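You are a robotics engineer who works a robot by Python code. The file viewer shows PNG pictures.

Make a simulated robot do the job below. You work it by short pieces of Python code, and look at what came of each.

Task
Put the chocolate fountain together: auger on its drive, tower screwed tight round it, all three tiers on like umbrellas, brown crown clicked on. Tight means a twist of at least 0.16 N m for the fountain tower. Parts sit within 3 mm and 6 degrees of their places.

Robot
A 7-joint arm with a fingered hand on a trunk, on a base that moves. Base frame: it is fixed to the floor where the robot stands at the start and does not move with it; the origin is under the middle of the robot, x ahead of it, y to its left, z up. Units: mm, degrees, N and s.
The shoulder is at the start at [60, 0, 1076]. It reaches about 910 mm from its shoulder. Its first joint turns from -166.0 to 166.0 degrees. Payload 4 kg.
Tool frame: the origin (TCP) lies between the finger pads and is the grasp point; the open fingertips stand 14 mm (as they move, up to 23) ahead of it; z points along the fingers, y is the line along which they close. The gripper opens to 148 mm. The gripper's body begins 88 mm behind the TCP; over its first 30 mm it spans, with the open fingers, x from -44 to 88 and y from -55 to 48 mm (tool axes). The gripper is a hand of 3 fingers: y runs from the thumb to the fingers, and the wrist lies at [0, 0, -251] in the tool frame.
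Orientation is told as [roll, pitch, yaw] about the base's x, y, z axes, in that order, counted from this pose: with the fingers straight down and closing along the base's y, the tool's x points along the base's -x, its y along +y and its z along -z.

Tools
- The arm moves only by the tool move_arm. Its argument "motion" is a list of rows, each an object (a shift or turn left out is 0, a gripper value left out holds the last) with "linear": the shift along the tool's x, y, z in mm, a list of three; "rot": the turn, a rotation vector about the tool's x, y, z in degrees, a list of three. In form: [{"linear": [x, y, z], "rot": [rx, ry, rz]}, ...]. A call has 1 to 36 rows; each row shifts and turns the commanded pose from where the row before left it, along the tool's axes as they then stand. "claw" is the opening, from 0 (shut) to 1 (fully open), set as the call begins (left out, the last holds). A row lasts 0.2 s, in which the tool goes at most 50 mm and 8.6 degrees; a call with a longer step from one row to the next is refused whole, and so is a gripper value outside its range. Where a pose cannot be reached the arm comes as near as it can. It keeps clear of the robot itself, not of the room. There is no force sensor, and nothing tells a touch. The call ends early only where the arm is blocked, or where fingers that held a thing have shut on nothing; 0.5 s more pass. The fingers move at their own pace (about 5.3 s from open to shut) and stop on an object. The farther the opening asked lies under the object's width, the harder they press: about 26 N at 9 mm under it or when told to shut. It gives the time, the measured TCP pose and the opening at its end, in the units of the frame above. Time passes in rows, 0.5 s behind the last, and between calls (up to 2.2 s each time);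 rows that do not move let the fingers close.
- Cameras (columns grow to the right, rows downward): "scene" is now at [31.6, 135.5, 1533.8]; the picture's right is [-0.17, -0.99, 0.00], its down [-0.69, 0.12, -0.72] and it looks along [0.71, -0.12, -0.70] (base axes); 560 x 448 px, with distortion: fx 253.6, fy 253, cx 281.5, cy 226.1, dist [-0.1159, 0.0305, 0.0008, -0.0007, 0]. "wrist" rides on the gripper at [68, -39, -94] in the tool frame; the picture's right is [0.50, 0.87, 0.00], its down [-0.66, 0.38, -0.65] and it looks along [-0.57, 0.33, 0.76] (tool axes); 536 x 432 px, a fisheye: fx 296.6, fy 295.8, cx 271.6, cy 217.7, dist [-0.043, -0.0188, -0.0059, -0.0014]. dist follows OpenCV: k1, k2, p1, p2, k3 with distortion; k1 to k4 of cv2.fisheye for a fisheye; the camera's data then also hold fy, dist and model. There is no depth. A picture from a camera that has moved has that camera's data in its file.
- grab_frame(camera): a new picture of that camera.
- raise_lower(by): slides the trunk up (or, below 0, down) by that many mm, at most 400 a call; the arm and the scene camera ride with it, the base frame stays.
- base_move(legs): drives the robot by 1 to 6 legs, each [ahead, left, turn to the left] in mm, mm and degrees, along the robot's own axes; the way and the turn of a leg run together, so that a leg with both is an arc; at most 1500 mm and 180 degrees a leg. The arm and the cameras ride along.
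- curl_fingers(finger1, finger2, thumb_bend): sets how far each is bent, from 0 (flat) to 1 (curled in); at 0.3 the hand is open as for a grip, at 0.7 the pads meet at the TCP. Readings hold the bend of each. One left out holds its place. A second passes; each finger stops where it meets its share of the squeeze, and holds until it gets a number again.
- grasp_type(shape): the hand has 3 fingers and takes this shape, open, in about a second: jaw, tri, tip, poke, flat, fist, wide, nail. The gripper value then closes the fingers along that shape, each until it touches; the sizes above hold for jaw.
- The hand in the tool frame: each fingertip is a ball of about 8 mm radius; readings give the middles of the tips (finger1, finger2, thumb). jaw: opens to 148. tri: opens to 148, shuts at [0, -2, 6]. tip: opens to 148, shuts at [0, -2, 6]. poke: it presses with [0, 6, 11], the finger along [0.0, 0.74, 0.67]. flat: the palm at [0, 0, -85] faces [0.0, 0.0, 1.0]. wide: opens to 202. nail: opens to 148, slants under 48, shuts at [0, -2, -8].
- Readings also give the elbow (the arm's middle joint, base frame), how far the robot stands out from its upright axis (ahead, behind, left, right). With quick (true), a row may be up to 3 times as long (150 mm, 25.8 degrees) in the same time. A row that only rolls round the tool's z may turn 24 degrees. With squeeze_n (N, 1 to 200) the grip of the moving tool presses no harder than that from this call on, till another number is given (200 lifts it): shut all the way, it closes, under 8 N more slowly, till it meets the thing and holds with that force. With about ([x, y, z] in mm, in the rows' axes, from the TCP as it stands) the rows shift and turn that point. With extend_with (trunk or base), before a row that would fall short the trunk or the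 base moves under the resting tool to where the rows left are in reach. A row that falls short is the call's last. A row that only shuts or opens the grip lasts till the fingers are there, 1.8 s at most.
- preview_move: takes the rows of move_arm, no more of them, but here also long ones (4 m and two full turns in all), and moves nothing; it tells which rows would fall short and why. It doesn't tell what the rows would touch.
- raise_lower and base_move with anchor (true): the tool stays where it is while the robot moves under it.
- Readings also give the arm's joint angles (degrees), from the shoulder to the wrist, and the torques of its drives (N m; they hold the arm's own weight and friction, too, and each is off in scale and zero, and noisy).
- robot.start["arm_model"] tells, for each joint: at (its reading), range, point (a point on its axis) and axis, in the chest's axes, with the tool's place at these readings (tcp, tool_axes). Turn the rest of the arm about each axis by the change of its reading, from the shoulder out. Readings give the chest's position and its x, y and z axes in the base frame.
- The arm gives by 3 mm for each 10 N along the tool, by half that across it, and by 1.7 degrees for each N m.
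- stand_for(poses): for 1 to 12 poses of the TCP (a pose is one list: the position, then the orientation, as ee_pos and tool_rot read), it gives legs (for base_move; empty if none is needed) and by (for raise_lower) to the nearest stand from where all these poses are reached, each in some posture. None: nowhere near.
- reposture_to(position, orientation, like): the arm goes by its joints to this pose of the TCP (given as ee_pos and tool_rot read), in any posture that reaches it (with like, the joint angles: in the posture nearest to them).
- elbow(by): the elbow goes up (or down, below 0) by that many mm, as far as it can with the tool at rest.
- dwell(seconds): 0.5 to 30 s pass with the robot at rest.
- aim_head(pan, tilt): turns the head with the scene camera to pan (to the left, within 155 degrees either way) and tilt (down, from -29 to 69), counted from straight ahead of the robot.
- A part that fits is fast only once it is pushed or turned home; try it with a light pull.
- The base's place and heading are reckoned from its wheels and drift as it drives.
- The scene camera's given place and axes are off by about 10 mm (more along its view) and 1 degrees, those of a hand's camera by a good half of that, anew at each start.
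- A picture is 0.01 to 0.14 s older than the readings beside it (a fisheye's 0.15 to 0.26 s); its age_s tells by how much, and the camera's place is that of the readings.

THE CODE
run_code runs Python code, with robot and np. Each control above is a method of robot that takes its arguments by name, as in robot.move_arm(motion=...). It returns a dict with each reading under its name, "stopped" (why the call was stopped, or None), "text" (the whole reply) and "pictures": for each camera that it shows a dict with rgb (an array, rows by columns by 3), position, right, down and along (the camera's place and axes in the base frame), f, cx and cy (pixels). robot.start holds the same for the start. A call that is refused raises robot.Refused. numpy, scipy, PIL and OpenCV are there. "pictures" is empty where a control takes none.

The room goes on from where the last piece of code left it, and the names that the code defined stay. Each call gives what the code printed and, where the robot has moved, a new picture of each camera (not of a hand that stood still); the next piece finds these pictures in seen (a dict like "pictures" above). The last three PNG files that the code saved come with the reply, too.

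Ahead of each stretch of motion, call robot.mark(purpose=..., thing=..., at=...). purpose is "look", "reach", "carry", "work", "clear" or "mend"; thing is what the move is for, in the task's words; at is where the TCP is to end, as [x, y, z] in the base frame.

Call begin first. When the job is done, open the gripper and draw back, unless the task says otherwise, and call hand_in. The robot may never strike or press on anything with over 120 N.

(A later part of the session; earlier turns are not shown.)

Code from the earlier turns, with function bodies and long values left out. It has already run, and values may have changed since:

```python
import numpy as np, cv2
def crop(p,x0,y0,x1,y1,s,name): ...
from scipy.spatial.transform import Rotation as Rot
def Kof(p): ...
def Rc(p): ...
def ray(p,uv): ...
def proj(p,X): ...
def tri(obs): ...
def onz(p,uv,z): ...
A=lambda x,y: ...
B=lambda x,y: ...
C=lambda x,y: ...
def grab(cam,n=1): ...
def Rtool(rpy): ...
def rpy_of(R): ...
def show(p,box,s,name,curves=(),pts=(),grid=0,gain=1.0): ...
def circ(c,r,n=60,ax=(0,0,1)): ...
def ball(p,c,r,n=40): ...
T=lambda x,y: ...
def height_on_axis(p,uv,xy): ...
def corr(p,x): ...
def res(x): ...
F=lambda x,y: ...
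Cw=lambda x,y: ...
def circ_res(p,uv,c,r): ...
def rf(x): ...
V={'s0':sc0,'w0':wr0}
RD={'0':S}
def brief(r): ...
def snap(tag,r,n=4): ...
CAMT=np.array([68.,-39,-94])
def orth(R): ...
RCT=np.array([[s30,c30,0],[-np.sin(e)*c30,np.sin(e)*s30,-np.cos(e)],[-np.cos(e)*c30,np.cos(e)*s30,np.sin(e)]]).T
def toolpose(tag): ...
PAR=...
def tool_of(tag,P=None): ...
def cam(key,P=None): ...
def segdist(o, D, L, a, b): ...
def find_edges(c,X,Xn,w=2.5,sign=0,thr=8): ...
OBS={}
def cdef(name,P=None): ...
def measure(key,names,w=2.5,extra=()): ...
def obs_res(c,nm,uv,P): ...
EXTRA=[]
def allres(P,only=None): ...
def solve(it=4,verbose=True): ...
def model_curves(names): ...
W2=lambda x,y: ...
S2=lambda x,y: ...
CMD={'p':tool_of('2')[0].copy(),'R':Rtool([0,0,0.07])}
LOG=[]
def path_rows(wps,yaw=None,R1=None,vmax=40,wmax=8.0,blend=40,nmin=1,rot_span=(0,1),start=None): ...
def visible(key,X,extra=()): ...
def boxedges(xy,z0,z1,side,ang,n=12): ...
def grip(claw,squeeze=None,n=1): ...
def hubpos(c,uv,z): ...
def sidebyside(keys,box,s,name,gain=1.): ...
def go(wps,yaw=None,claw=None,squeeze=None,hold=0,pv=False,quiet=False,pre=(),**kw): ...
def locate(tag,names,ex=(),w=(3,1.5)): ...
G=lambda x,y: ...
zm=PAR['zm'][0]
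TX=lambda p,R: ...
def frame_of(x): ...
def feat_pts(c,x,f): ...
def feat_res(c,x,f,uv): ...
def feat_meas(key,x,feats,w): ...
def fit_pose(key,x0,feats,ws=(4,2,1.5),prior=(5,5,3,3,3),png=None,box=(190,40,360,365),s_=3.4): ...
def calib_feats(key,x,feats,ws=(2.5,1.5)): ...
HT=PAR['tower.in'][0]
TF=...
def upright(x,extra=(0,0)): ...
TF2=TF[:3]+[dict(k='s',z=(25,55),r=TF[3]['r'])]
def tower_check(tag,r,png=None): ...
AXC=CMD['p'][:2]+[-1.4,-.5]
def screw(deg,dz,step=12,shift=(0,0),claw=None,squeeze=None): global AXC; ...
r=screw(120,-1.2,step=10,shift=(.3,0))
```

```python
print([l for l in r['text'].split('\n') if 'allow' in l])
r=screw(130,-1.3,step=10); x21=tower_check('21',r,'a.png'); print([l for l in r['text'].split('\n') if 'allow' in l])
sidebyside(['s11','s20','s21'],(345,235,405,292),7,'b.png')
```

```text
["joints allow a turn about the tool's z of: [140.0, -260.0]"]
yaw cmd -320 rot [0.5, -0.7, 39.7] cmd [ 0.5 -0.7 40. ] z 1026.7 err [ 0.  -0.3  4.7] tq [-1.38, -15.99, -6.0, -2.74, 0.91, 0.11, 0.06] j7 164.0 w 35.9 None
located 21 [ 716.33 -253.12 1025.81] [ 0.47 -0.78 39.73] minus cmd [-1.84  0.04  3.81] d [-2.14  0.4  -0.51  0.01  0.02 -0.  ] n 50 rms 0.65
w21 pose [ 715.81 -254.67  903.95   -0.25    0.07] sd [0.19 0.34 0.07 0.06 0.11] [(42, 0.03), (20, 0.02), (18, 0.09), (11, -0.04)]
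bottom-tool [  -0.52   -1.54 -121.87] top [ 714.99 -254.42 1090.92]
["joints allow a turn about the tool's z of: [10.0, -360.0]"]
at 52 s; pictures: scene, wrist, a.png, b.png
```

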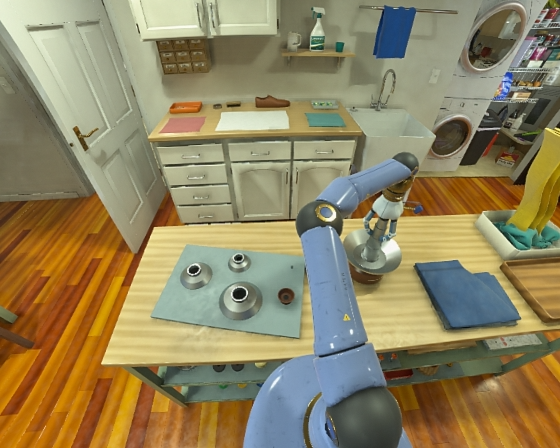

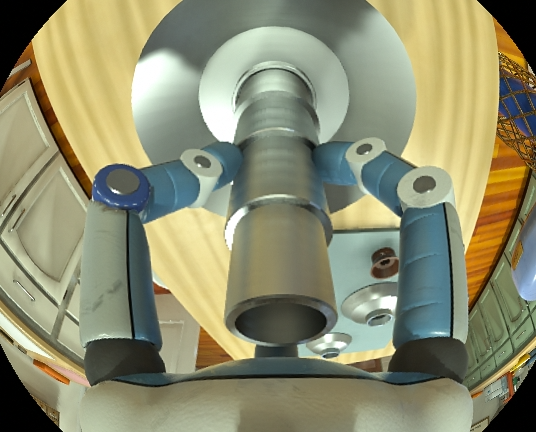

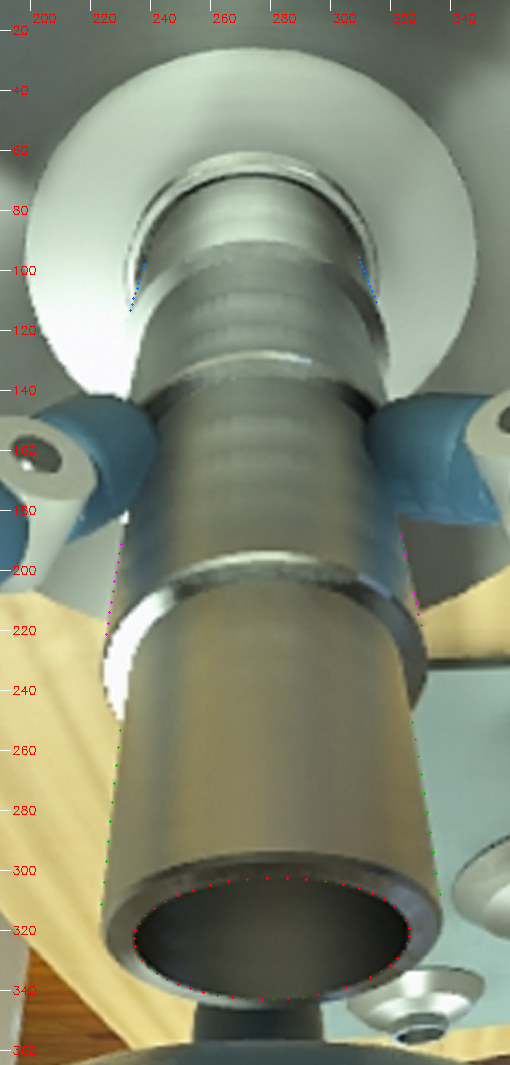

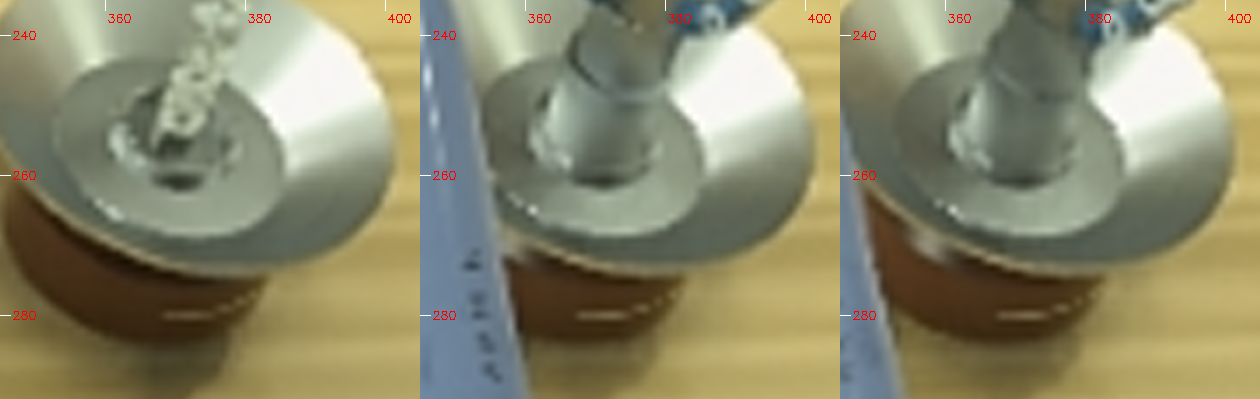

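```python
def send(rows,**kw):
    p,R=CMD['p'].copy(),CMD['R'].copy()
    for q in rows:
        p=p+R@np.array(q.get('linear',[0,0,0]),float); R=R@Rot.from_rotvec(q.get('rot',[0,0,0]),degrees=True).as_matrix(); 
    t=robot.preview_move(motion=rows)['text']
    if 'every row is in reach' not in t: raise RuntimeError(t)
    r=robot.move_arm(motion=rows,**kw); CMD['p'],CMD['R']=p,R; CMD['yaw']-=sum(q.get('rot',[0,0,0])[2] for q in rows)
    r['cmd']=(p.copy(),R.copy()); LOG.append({k:v for k,v in r.items() if k!='pictures'}); print('cmd',p.round(1),rpy_of(R).round(1),CMD['yaw']); brief(r); return r
def rowto(p,R,q,Rn): return {'linear':[round(float(v),4) for v in R.T@(np.array(q)-p)],'rot':[round(float(v),4) for v in Rot.from_matrix(R.T@Rn).as_rotvec(degrees=True)]}
p1=CMD['p']+[0,0,3]; Rv=Rtool([0,0,40])
rows=[rowto(CMD['p'],CMD['R'],p1,CMD['R']),{'linear':[0,0,0]},rowto(p1,CMD['R'],[717.1,-254.2,1027],Rv)]+[{'rot':[0,0,-a_]} for a_ in [8,16]+[22]*11+[16,8]]
r=send(rows,claw=0.37); x22=tower_check('22',r,'a.png')
```

```text
cmd [ 717.1 -254.2 1027. ] [  0.   0. -30.] -30.0
{'stopped': None, 'time': 56.5, 'ee_pos': [717.6, -255.0, 1026.7], 'tool_rot': [0.4, 0.0, -30.2], 'gripper_width': 53.7, 'bend': [0.55, 0.55, 0.56], 'fingertips': [[30.0, 17.7, 6.3], [-31.5, 18.8, 6.4], [-0.3, -36.1, 5.6]], 'joint angles': [4.3, 51.1, -48.9, 72.3, 38.1, 72.9, -112.8], 'joint torques': [0.24, -16.42, -4.82, -5.09, 0.01, -0.03, 0.02], 'elbow': [507.9, -15.5, 1344.2], 'chest position': [174.4, 32.5, 1154.2], 'robot x, y, heading': [169.7, 30.5, 0.2]}
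located 22 [ 716.84 -253.45 1028.13] [  0.28   0.04 -30.24] minus cmd [-0.26  0.75  1.13] d [-0.87  0.92  1.32  0.01  0.01 -0.  ] n 49 rms 0.56
w22 pose [ 712.37 -253.19  905.57    1.15   -0.33] sd [0.55 0.18 0.16 0.2  0.07] [(9, -0.12), (20, 0.13), (19, -0.19), (18, 0.24)]
bottom-tool [  -4.48    0.25 -122.56] top [ 716.1  -254.27 1092.5 ]
at 57 s; pictures: scene, wrist, a.png
```

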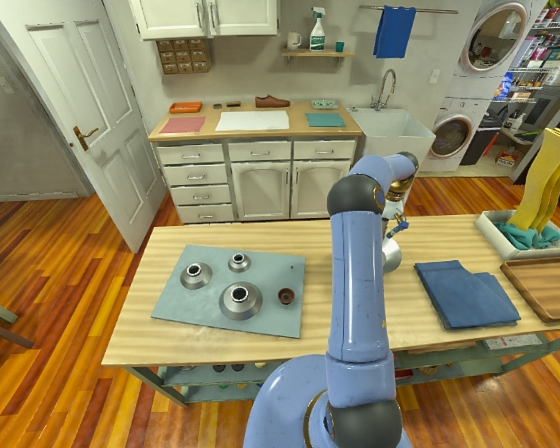

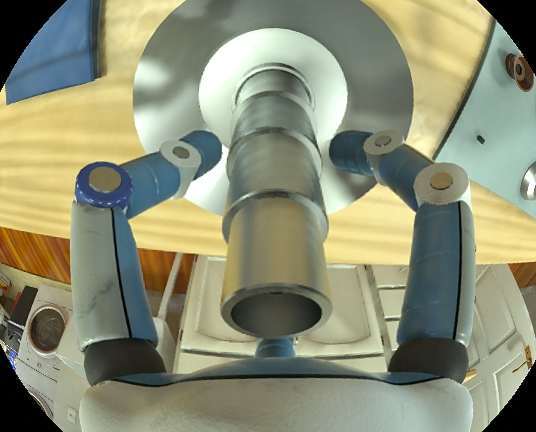

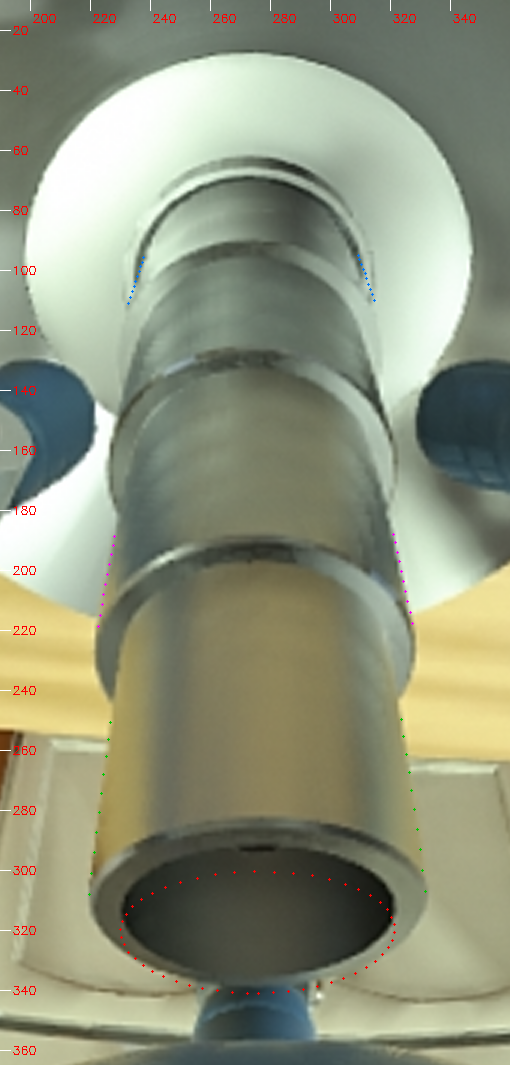

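```python
def tower_check(tag,r,png=None,z0=903):
    snap(tag,r,2); p,R=tool_of(tag); p,R=locate(tag,['F.rim','F.floor'],TX(p,R))
    x=fit_pose('w'+tag,np.r_[PAR['F'],z0,0,0],TF2,ws=(6,3,1.5),png=png,box=(190,10,360,365),s_=3,prior=(1,1,3,2,2)); print('bottom-tool',(x[:3]-p).round(2),'top',(x[:3]+frame_of(x)[1]*HT).round(2)); return x
r=grip(0,20); x23=tower_check('23',r,z0=904)
AXC=CMD['p'][:2]+[-.4,-.2]
r=screw(110,-2.4,step=10); x24=tower_check('24',r)
for i in range(6):
    if abs(r['joint torques'][6])>.11: break
    r=screw(20,-.22,step=7)
x25=tower_check('25',r)
sidebyside(['w23','w24','w25'],(205,40,345,355),3,'a.png'); sidebyside(['s21','s24','s25'],(345,235,405,292),7,'b.png')
```

```text
{'stopped': None, 'time': 58.6, 'ee_pos': [716.8, -254.4, 1026.7], 'tool_rot': [0.1, 0.1, -30.3], 'gripper_width': 35.6, 'bend': [0.61, 0.62, 0.6], 'fingertips': [[21.2, 12.1, 4.2], [-20.4, 12.4, 4.3], [-0.6, -24.9, 4.5]], 'joint angles': [4.2, 51.1, -48.9, 72.4, 38.1, 72.8, -112.7], 'joint torques': [-1.4, -19.22, -5.0, -6.71, 0.49, 0.34, 0.01], 'elbow': [507.9, -15.5, 1344.2], 'chest position': [174.5, 32.2, 1154.1], 'robot x, y, heading': [169.7, 30.5, 0.2]}
located 23 [ 716.97 -253.52 1026.45] [  0.1    0.09 -30.31] minus cmd [-0.13  0.68 -0.55] d [-0.09  0.66 -0.07  0.01 -0.   -0.  ] n 50 rms 0.41
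w23 pose [ 715.3  -253.82  903.88    0.13   -0.02] sd [0.3  0.13 0.07 0.1  0.04] [(46, 0.08), (19, -0.23), (17, -0.11), (16, 0.17)]
bottom-tool [  -1.67   -0.3  -122.57] top [ 715.71 -253.89 1090.85]
yaw cmd -140.0 rot [0.0, -0.2, -140.4] cmd [   0.    0. -140.] z 1025.4 err [ 0.3 -0.1  0.8] tq [-1.58, -18.0, -5.93, -6.2, 1.15, -0.05, 0.06] j7 -9.7 w 35.4 None
located 24 [ 717.43 -254.11 1025.53] [  -0.05   -0.18 -140.37] minus cmd [0.68 0.73 0.93] d [ 0.08  0.36 -0.66  0.    0.   -0.  ] n 48 rms 0.61
w24 pose [ 716.65 -251.89  902.91    0.22   -0.24] sd [0.23 0.45 0.07 0.07 0.14] [(44, 0.06), (20, -0.11), (17, 0.16), (10, 0.98)]
bottom-tool [  -0.78    2.22 -122.62] top [ 717.37 -252.67 1089.88]
yaw cmd -160.0 rot [-0.1, -0.1, -160.3] cmd [   0.    0. -160.] z 1025.8 err [-0.3 -0.1  1.4] tq [-1.82, -18.71, -6.37, -5.38, 1.13, -0.13, 0.01] j7 8.8 w 35.4 None
yaw cmd -180.0 rot [-0.1, -0.1, 179.8] cmd [   0.    0. -180.] z 1025.7 err [ 0.2 -0.   1.5] tq [-1.06, -18.13, -6.98, -6.14, 1.21, -0.42, 0.09] j7 27.6 w 35.4 None
yaw cmd -200.0 rot [-0.2, -0.4, 159.9] cmd [  0.   0. 160.] z 1025.5 err [0.4 0.1 1.6] tq [-0.31, -18.27, -7.62, -5.55, 1.15, -0.51, 0.04] j7 47.0 w 35.4 None
yaw cmd -220.0 rot [0.0, -0.4, 139.8] cmd [  0.   0. 140.] z 1024.7 err [1.1 0.4 1. ] tq [0.28, -18.25, -8.62, -5.13, 0.87, -1.21, 0.11] j7 66.0 w 35.0 None
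yaw cmd -240.0 rot [0.1, -0.4, 120.0] cmd [  0.   0. 120.] z 1025.6 err [1.1 2.4 2.1] tq [1.48, -18.07, -9.37, -3.44, 0.07, -1.17, 0.19] j7 85.6 w 35.1 None
located 25 [ 715.92 -254.13 1024.8 ] [  0.12  -0.36 120.01] minus cmd [-0.33  0.24  1.3 ] d [-2.02 -2.49 -0.21 -0.01  0.    0.  ] n 42 rms 0.82
w25 pose [ 717.12 -254.15  902.2     0.21   -0.3 ] sd [0.26 0.17 0.08 0.09 0.06] [(42, 0.02), (16, -0.03), (19, -0.02), (17, -0.0)]
bottom-tool [   1.2    -0.02 -122.6 ] top [ 717.82 -255.13 1089.17]
at 66 s; pictures: scene, wrist, a.png, b.png
```

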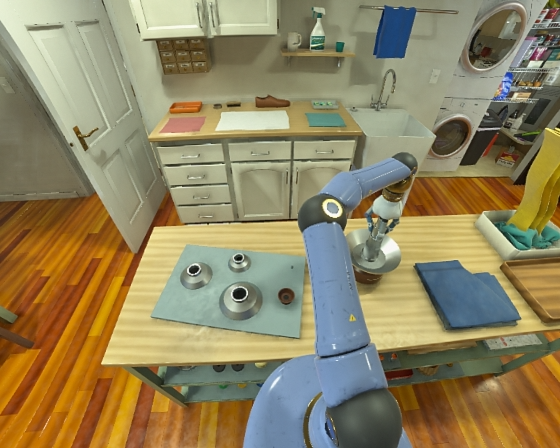

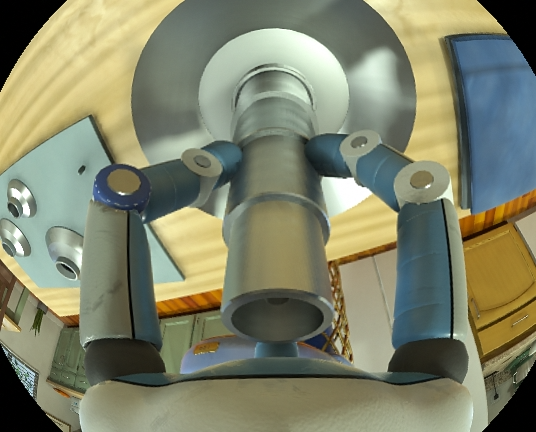

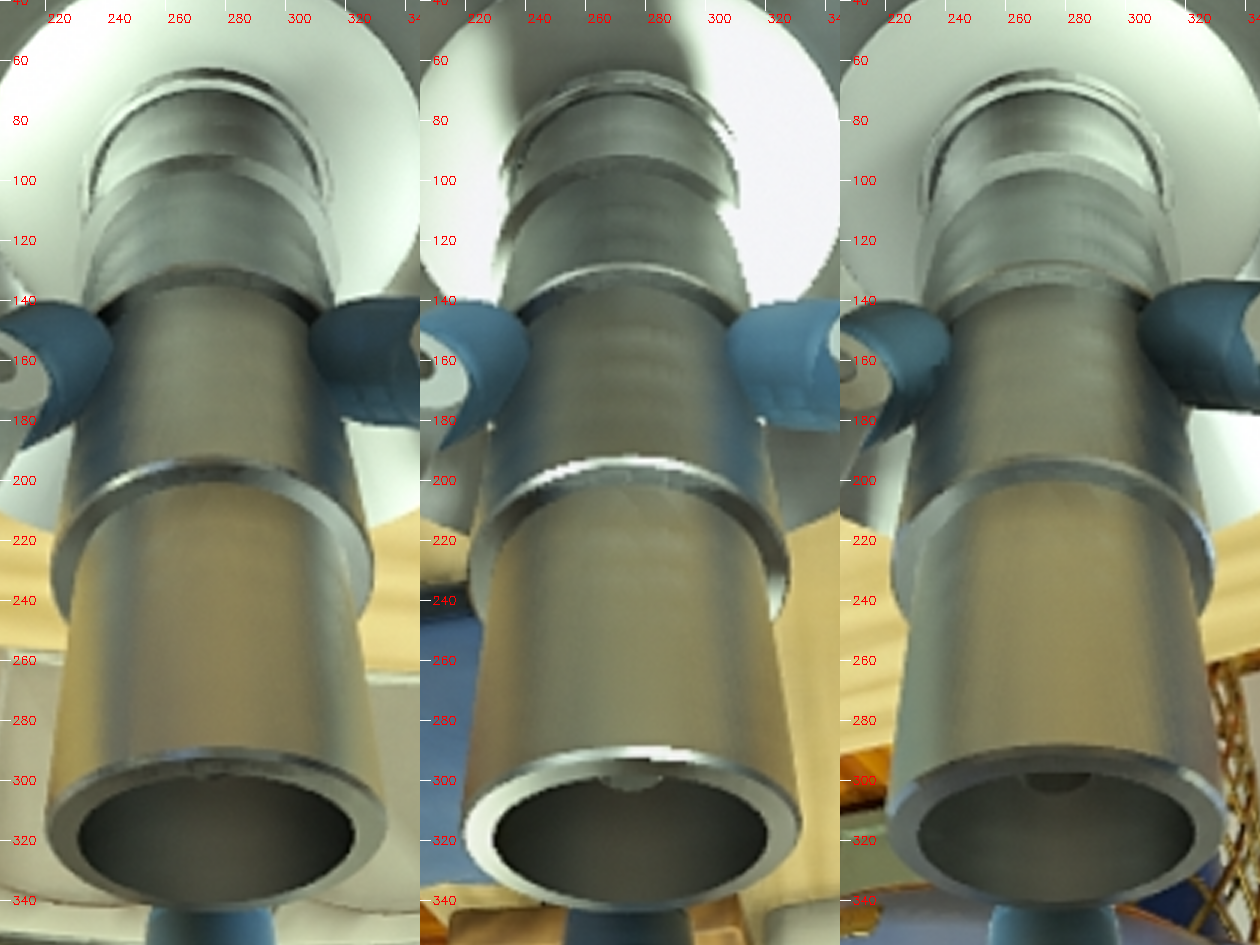

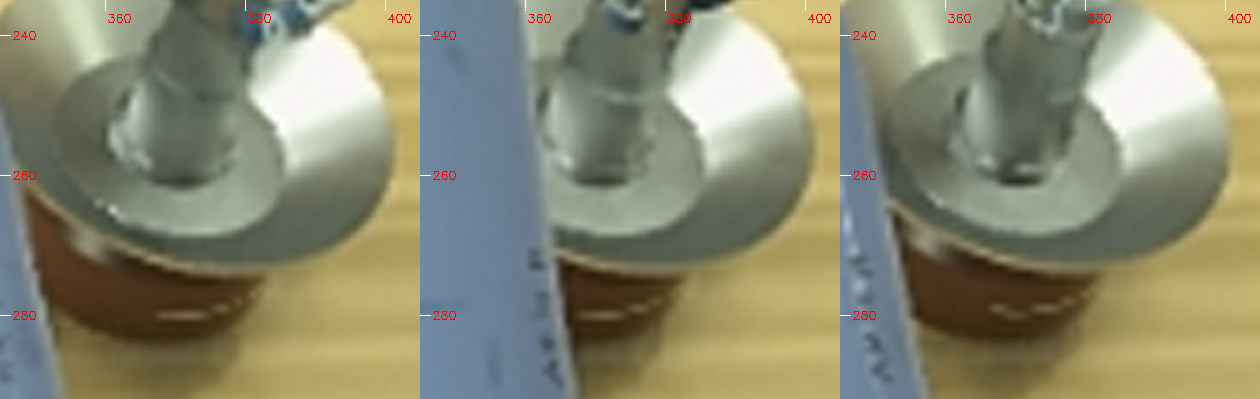

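```python
def shift_between(k1,k2,box):
    x0,y0,x1,y1=box; g=lambda k:cv2.GaussianBlur(V[k]['rgb'].mean(2).astype(np.float32),(0,0),.8)
    W=np.array([[1,0,x0],[0,1,y0]],np.float32); cc,W=cv2.findTransformECC(g(k1)[y0:y1,x0:x1].copy(),g(k2),W,cv2.MOTION_TRANSLATION,(3,100,1e-6),None,1)
    return (W[:,2]-[x0,y0]).round(2),round(cc,3)
for k in('s20','s21','s25'):
    print(k,'mat',shift_between('s14',k,(175,245,300,330)),'cloth',shift_between('s11',k,(410,255,520,330)),'bowl',shift_between('s11',k,(385,245,406,278)),'foot',shift_between('s11',k,(358,282,385,290)),'label',shift_between('s11',k,(364,275,384,283)))
tq=[robot.dwell(seconds=.5)['joint torques'] for _ in range(3)]; print(np.array(tq))
print('free j7',np.mean([l['joint torques'][6] for l in LOG[:15]]),np.std([l['joint torques'][6] for l in LOG[:15]])); print(RD['25']['fingertips'],RD['24']['fingertips'])
sidebyside(['s11','s21','s25'],(358,268,390,290),13,'b.png',1.5)
```

```text
s20 mat (array([0.01, 0.01]), 0.95) cloth (array([-0.07, -0.15]), 0.99) bowl (array([-0.11, -0.56]), 0.995) foot (array([ 0.56, -0.12]), 0.977) label (array([ 0.14, -0.16]), 0.994)
s21 mat (array([-0.02,  0.01]), 0.948) cloth (array([-0.13, -0.18]), 0.99) bowl (array([-0.15, -0.57]), 0.997) foot (array([ 0.13, -0.03]), 0.984) label (array([ 0.04, -0.17]), 0.995)
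s25 mat (array([0.09, 0.02]), 0.947) cloth (array([-0.01, -0.08]), 0.99) bowl (array([-0.61, -0.8 ]), 0.997) foot (array([-0.41, -0.24]), 0.983) label (array([-0.59, -0.46]), 0.993)
[[  1.91 -18.16  -9.4   -3.79  -0.08  -1.01   0.25]
 [  2.06 -18.12  -9.44  -3.61  -0.09  -1.09   0.25]
 [  2.   -18.29  -9.44  -3.38  -0.12  -1.09   0.27]]
free j7 0.0006666666666666668 0.025940101944458293
[[23.2, 10.0, 5.0], [-19.1, 12.5, 5.4], [-0.6, -24.9, 4.5]] [[21.4, 11.8, 5.6], [-21.4, 10.3, 6.3], [-0.6, -24.9, 4.5]]
at 68 s; pictures: scene, wrist, b.png
```

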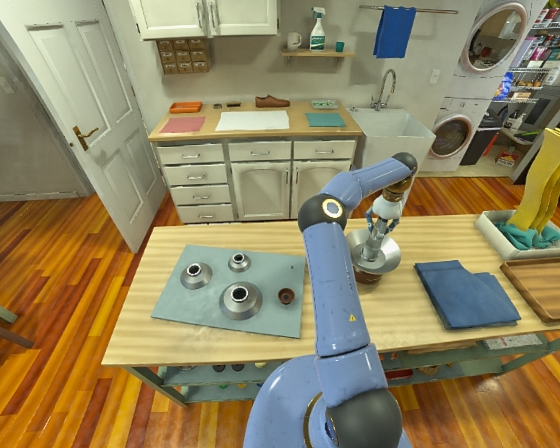

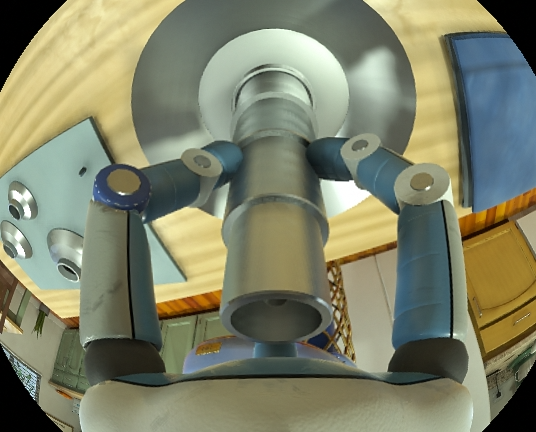

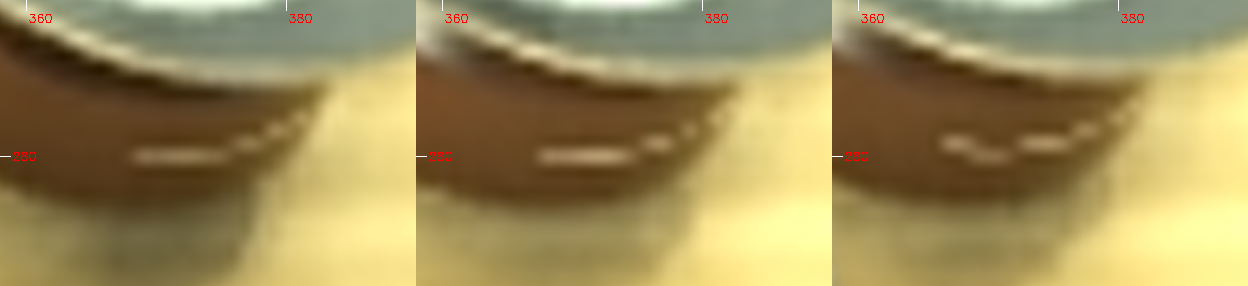

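```python
r=screw(10,-3,step=2.5,shift=(.6,1.2))
r2=robot.dwell(seconds=.5); print(r2['joint torques'],r2['tool_rot'],r2['fingertips']); r2['cmd']=r['cmd']
snap('26',r2,3)
for k in('s26',):
    print(k,'mat',shift_between('s14',k,(175,245,300,330)),'bowl',shift_between('s11',k,(385,245,406,278)),'foot',shift_between('s11',k,(358,282,385,290)),'label',shift_between('s11',k,(364,275,384,283)))
sidebyside(['s21','s25','s26'],(358,268,390,290),13,'b.png',1.5); sidebyside(['w25','w26'],(180,40,370,355),3,'a.png')
```

```text
yaw cmd -250.0 rot [0.2, -0.3, 110.6] cmd [  0.   0. 110.] z 1023.7 err [0.  2.4 3.2] tq [1.43, -15.2, -6.97, -2.6, 0.29, -0.89, 0.4] j7 94.7 w 34.9 None
[1.18, -15.33, -6.92, -2.64, 0.24, -0.89, 0.39] [0.2, -0.3, 110.7] [[21.5, 11.0, 4.5], [-20.3, 11.2, 5.9], [0.1, -23.9, 5.2]]
s26 mat (array([ 0.09, -0.06]), 0.947) bowl (array([-0.85, -0.95]), 0.994) foot (array([-0.65, -0.23]), 0.976) label (array([-0.78, -0.4 ]), 0.993)
at 69 s; pictures: scene, wrist, b.png, a.png
```

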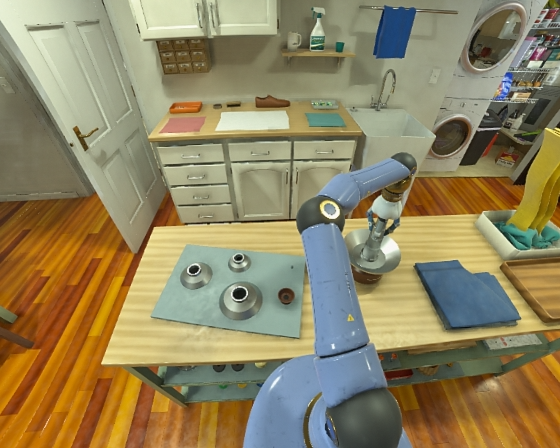

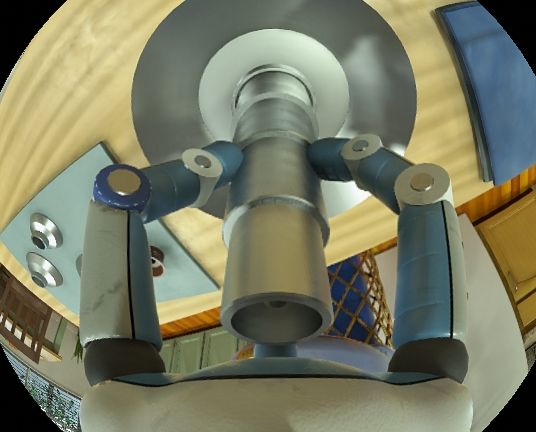

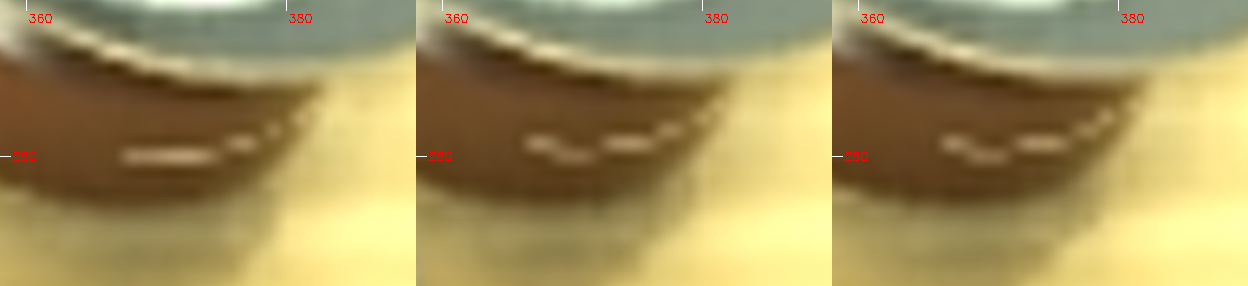

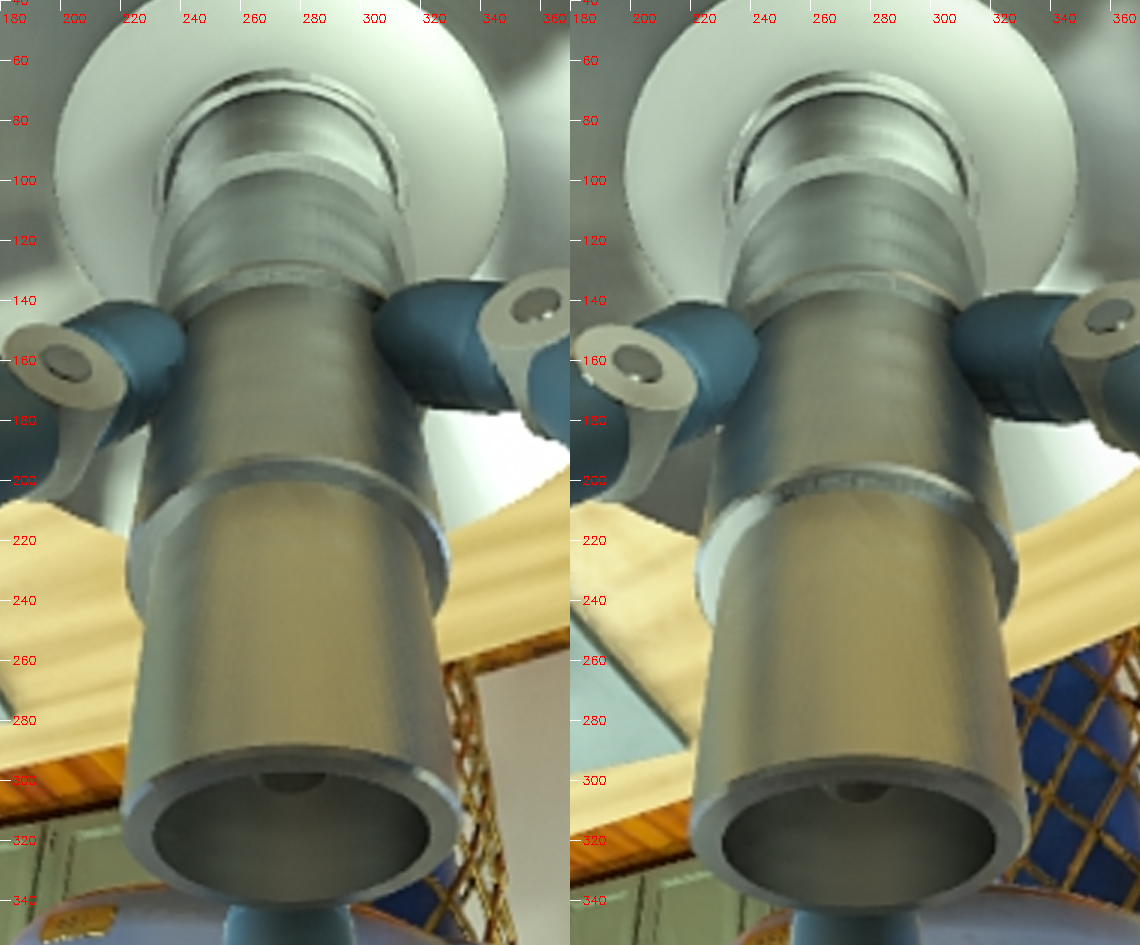

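```python
robot.mark(purpose='clear',thing='fountain tower',at=[718,-252,1135])
r=go([[718.3,-252,1135]],claw=0.55,pre=[(.3,.3,1),(.3,.3,1),(0,0,.5)],vmax=30); snap('27',r)
c=cam('w27'); p,R=tool_of('27')
def in_plane_x0(c,p,R,uv):
    d=R.T@ray(c,uv); o=R.T@(c['position']-p); return (o-d*o[0]/d[0]).round(1)
print('thumb base',[in_plane_x0(c,p,R,uv) for uv in[(122,375),(120,345),(97,230)]])
show(c,(160,0,390,200),5,'a.png',model_curves(['F.rim','F.floor'])+[circ(np.r_[PAR['F'],1089],13)],grid=20)
def tierprof(n,pr): return [circ(np.r_[PAR[n],zm+z],rr,50) for z,rr in pr]
show(cam('w0'),(315,250,392,310),15,'b.png',tierprof('big',[(45,27),(33,27),(21,54),(45,24),(33,24)]),grid=10)
show(cam('w11'),(45,30,235,150),6.5,'c.png',tierprof('mid',[(39.5,23.5),(27.5,23.5),(17,44),(39.5,20.5),(27.5,20.5)])+[[[0,0,0]]]+tierprof('small',[(34,20),(22,20),(14,34),(34,17),(22,17)]),grid=10)
```

```text
rows 9 cmd [ 718.3 -252.  1135. ] [  0.   0. 110.] err [ 0.6 -0.8  1.7] rot [0.3, -0.1, 110.1] w 81.0 stopped None
{'stopped': None, 'time': 71.9, 'ee_pos': [718.9, -252.8, 1136.7], 'tool_rot': [0.3, -0.1, 110.1], 'gripper_width': 81.0, 'bend': [0.48, 0.48, 0.48], 'fingertips': [[42.3, 24.0, 6.7], [-42.2, 24.0, 6.3], [0.0, -48.8, 6.1]], 'joint angles': [-0.6, 60.6, -83.4, 58.5, 61.3, 100.1, 101.2], 'joint torques': [0.21, -16.65, -6.23, -3.1, 0.03, 0.02, -0.02], 'elbow': [529.7, -1.7, 1313.5], 'chest position': [174.4, 32.5, 1153.2], 'robot x, y, heading': [169.7, 30.5, 0.2]}
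thumb base [array([  0. , -38.4, -90.3]), array([  0. , -40.4, -83.3]), array([  0. , -56.6, -54.9])]
at 72 s; pictures: scene, wrist, a.png, b.png, c.png
```

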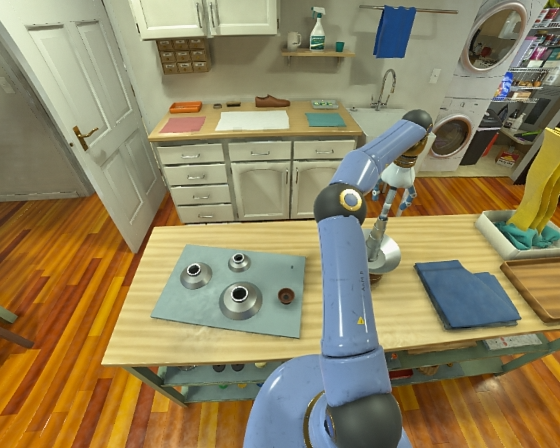

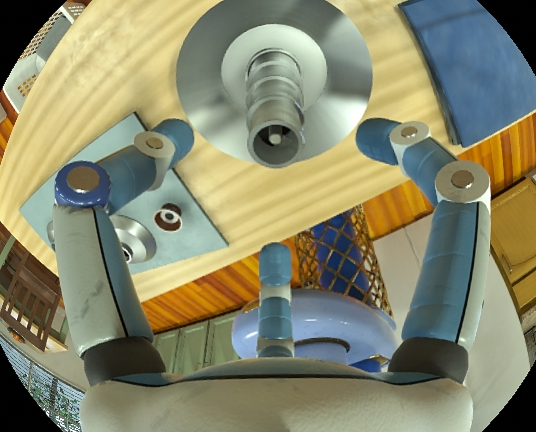

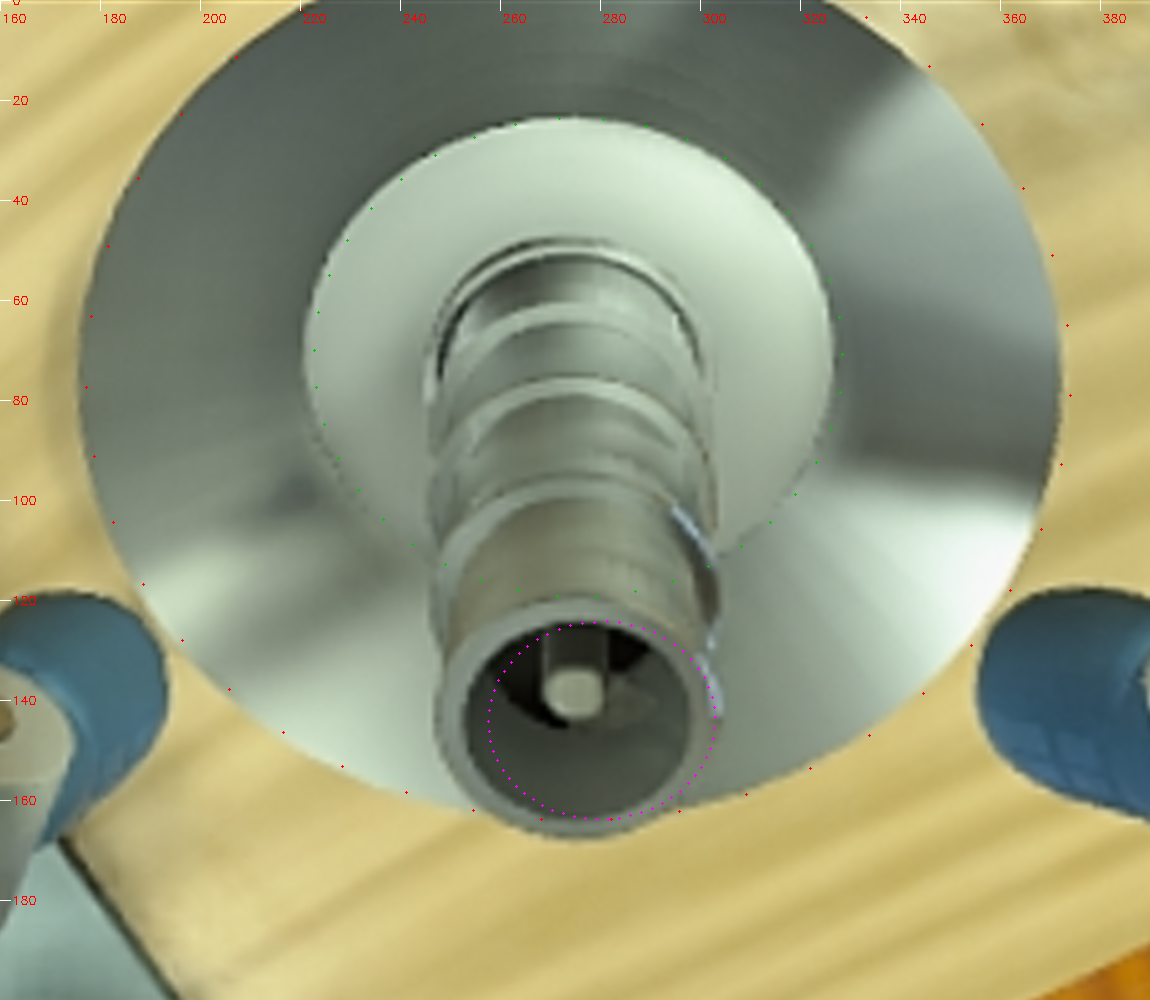

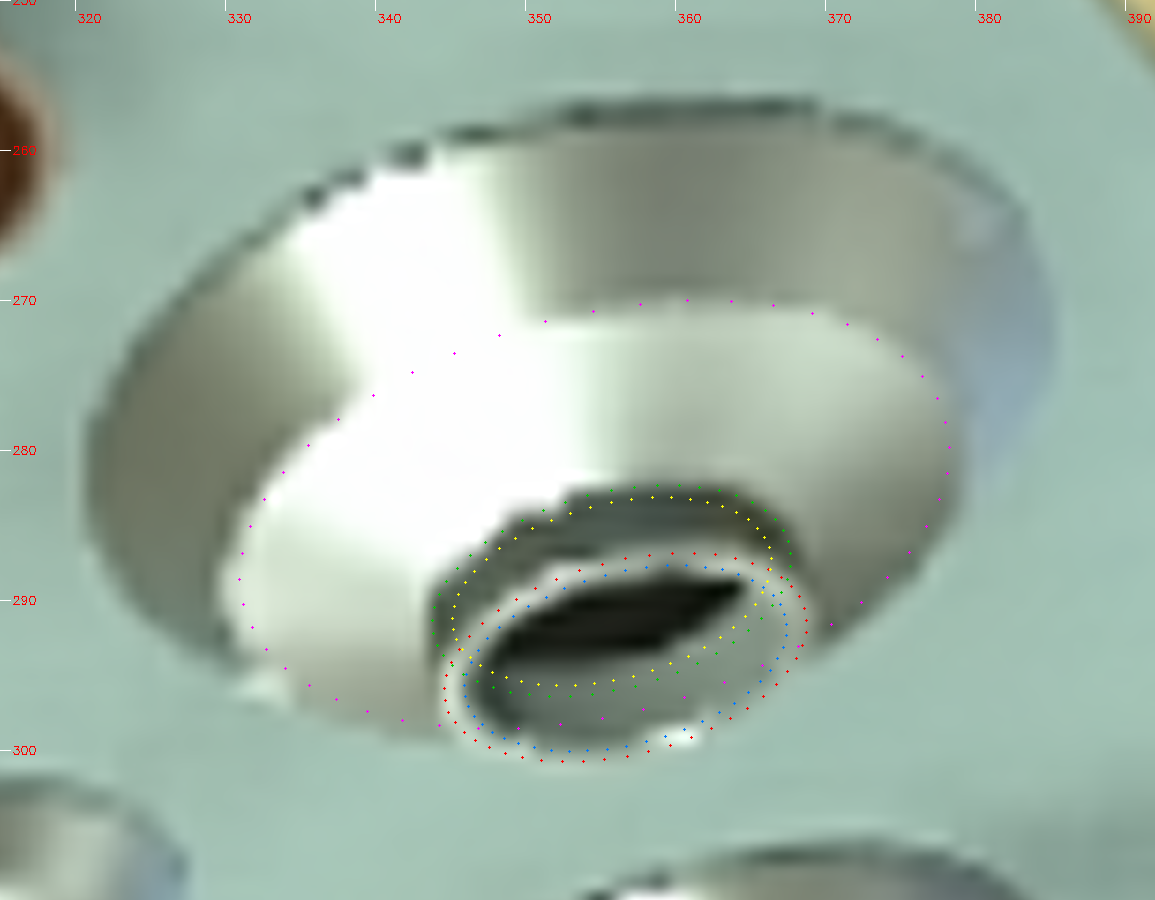

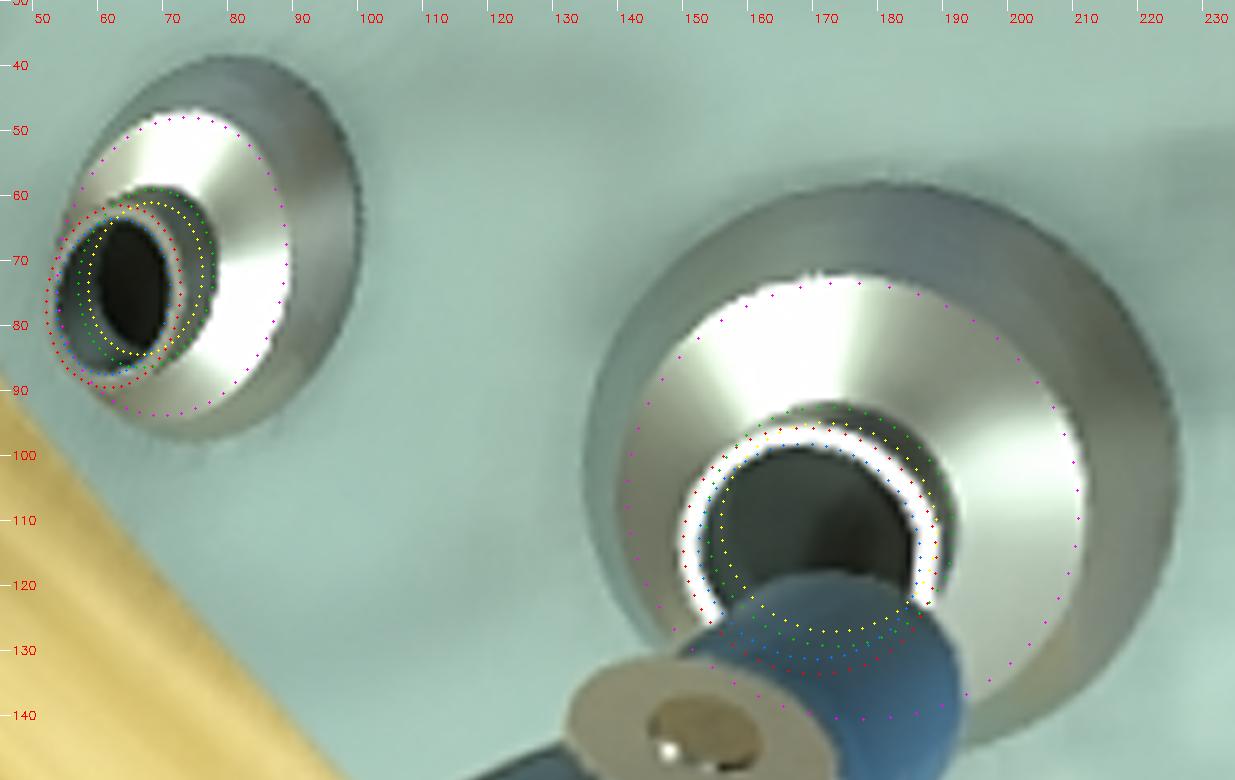

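```python
for k in list(OBS):
    if k[1][0]=='F' and int(k[0][1:])>=17: OBS.pop(k)
PAR['G']=PAR['F']+[1.8,1.9]; PAR['G.rim']=PAR['F.rim'].copy(); PAR['G.floor']=PAR['F.floor'].copy(); PAR['G.in']=np.array([1089.1-zm,13.])
EXTRA.append(lambda P:np.r_[(P['G.rim']-P['F.rim'])/.05,(P['G.floor']-P['F.floor'])/.05,(P['G.in'][1]-P['tower.in'][1])/.05])
GX=lambda:[(np.r_[PAR['G'],900],np.r_[PAR['G'],1060],30)]
for w in(3,1.5):
    measure('w27',['G.rim','G.floor','mat0','mat3','crown.top'],w,GX()); measure('w27',['G.in'],w); measure('s14',['big.rim','big.in','mid.rim','mid.in','small.rim','small.in','crown.top','mat0','mat1','mat2','mat3'],w); solve(2,False)
zm=PAR['zm'][0]
for k in('zm','G','G.in','F','big','big.in','mid','mid.in','small','small.in','crown','crown.top','xw','d.w27'): print(k,PAR[k].round(2))
bx,by=PAR['big']+[.6,0]
robot.mark(purpose='reach',thing='large tier',at=[float(bx),float(by),875])
r=go([[670,130,1090],[bx,by,990],[bx,by,874.8]],yaw=-200,blend=[120,50],vmax=42); snap('28',r)
p,R=locate('28',['big.rim','big.in','mat2'])
show(cam('w28'),(60,0,490,360),2.8,'a.png',tierprof('big',[(45.2,27),(33,27),(21,55),(45.2,24),(30,24),(1.8,75.6)]),[p+R@[0,0,1]],grid=20)
```

```text
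rms 0.49 4245
rms 0.49 4241
zm [829.3]
G [ 716.79 -251.24]
G.in [259.97  13.02]
F [ 716.48 -253.76]
big [659.48 224.78]
big.in [45.04 22.95]
mid [788.72 384.06]
mid.in [39.4  19.61]
small [821.53 220.28]
small.in [34.08 16.09]
crown [636.1  70.7]
crown.top [28.94 26.9 ]
xw [-1.06  8.55 -7.06 -0.51 -0.29  0.15]
d.w27 [-0.67  0.23  1.11  0.09 -0.02  0.02]
rows 17 cmd [660.1 224.8 874.8] [  0.   0. 160.] err [ 3.6 -1.2  0.6] rot [0.2, -0.3, 159.8] w 81.1 stopped None
{'stopped': None, 'time': 75.7, 'ee_pos': [663.7, 223.6, 875.4], 'tool_rot': [0.2, -0.3, 159.8], 'gripper_width': 81.1, 'bend': [0.48, 0.48, 0.48], 'fingertips': [[42.3, 24.0, 6.7], [-41.8, 25.2, 5.8], [0.0, -48.8, 6.1]], 'joint angles': [-70.8, 75.8, -72.9, 102.0, 78.7, 71.0, 83.1], 'joint torques': [-0.21, -15.08, -8.34, -1.53, 0.12, -0.06, -0.07], 'elbow': [373.1, 332.1, 1226.0], 'chest position': [174.2, 32.7, 1154.2], 'robot x, y, heading': [169.7, 30.5, 0.2]}
located 28 [664.17 224.81 877.98] [  0.24  -0.21 159.87] minus cmd [4.09 0.03 3.18] d [ 0.78  0.55  2.12 -0.04 -0.03 -0.03] n 52 rms 1.21
at 76 s; pictures: scene, wrist, a.png
```

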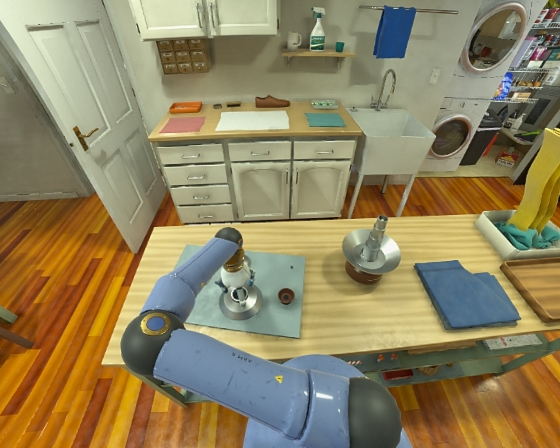

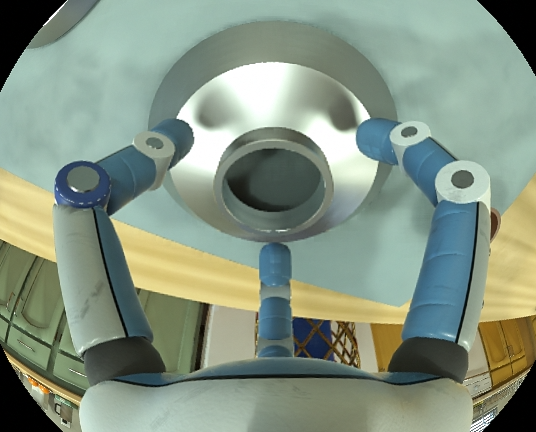

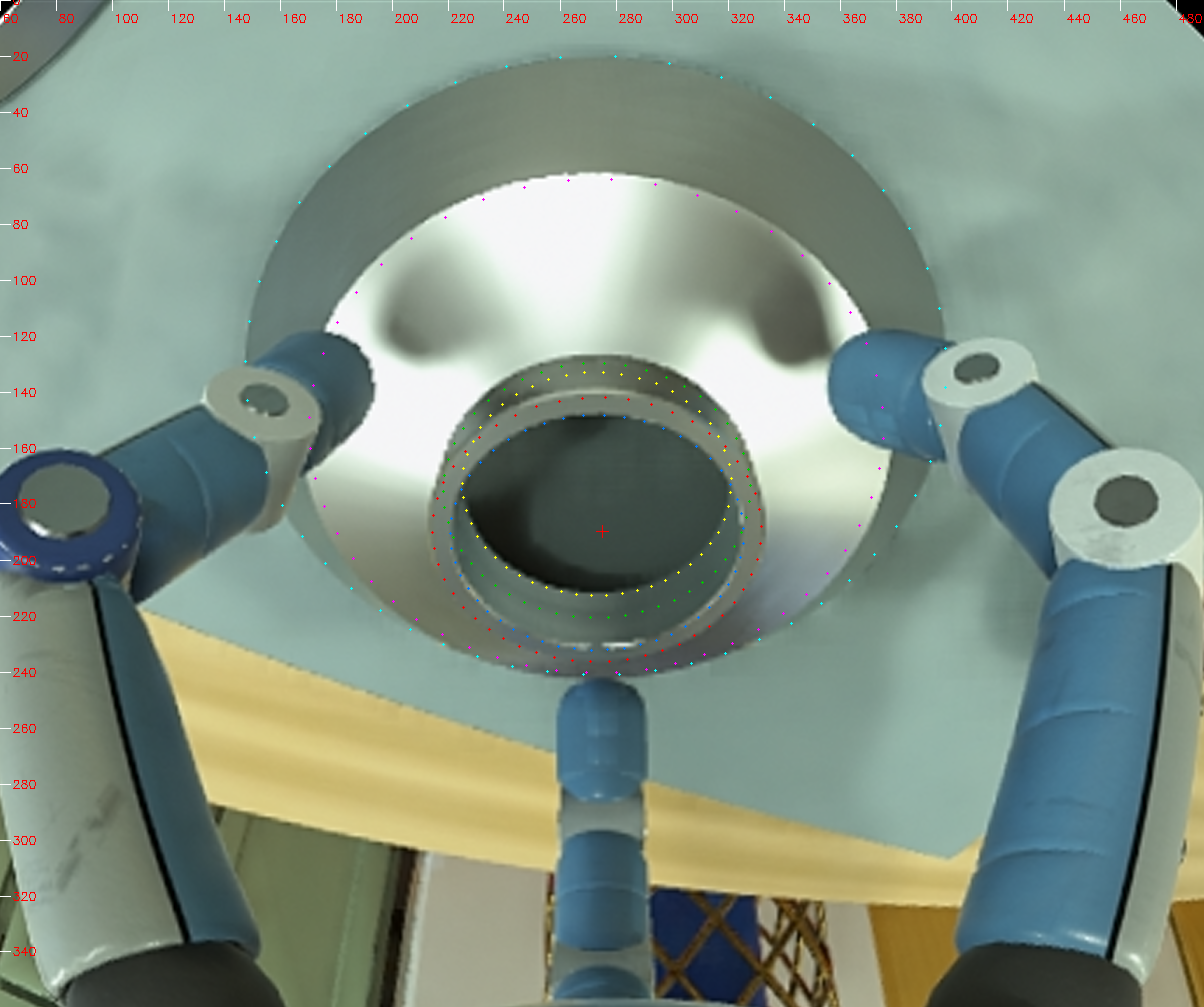

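```python
print(V['w28']['position'],seen['wrist']['position'])
def resnap(tag,old,n=3):
    r_=dict(RD[old]); snap(tag,r_,n); w=V['w'+tag]; R=orth(Rc(w))@RCT.T
    if np.linalg.norm(w['position']-V['w'+old]['position'])>.01: r_['ee_pos']=list(w['position']-R@CAMT); r_['tool_rot']=list(rpy_of(R))
    print('pose',np.round(r_['ee_pos'],1),np.round(r_['tool_rot'],2))
resnap('29','28'); print(shift_between('w28','w29',(210,120,340,238)))
def tier_feats(H,ri,ro,rr,zk,rk): return [dict(k='c',z=H,r=ri,arc=[(-65,65)],s=1),dict(k='c',z=H,r=ro,arc=[(-135,-100),(100,135)]),dict(k='c',z=zk,r=rk,arc=[(-125,125)]),dict(k='c',z=1.5,r=rr,arc=[(-115,115)]),dict(k='c',z=H-12,r=ro,arc=[(-65,65)]),dict(k='c',z=H-15.5,r=ri,arc=[(110,250)])]
BF=tier_feats(45,24.3,28,75.3,21,56)
PAR['d.w29']=np.zeros(6); p,R=tool_of('29')
x=fit_pose('w29',np.r_[PAR['big'],zm,0,0],BF,prior=(3,3,1,.02,.02),png='a.png',box=(120,0,430,270),s_=4); print(p,x[:3]-p)
show(cam('s29'),(205,255,275,325),13,'b.png',[ball(cam('s29'),p+R@t,8) for t in np.array(RD['29']['fingertips'])]+model_curves(['big.in','big.rim']))
```

```text
[740.7 238.7 970.1] [740.7 238.7 970.1]
pose [663.7 223.6 875.4] [  0.2  -0.3 159.8]
(array([0., 0.]), 1.0)
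w29 pose [658.84 224.32 826.8   -0.01  -0.  ] sd [0.07 0.07 0.15 0.02 0.02] [(18, -0.92), (3, -0.54), (16, 0.06), (20, 0.22), (18, 0.33), (20, -0.21)]
[663.39247257 224.26029443 875.85887622] [ -4.55511065   0.06393508 -49.05904736]
at 76 s; pictures: a.png, b.png
```

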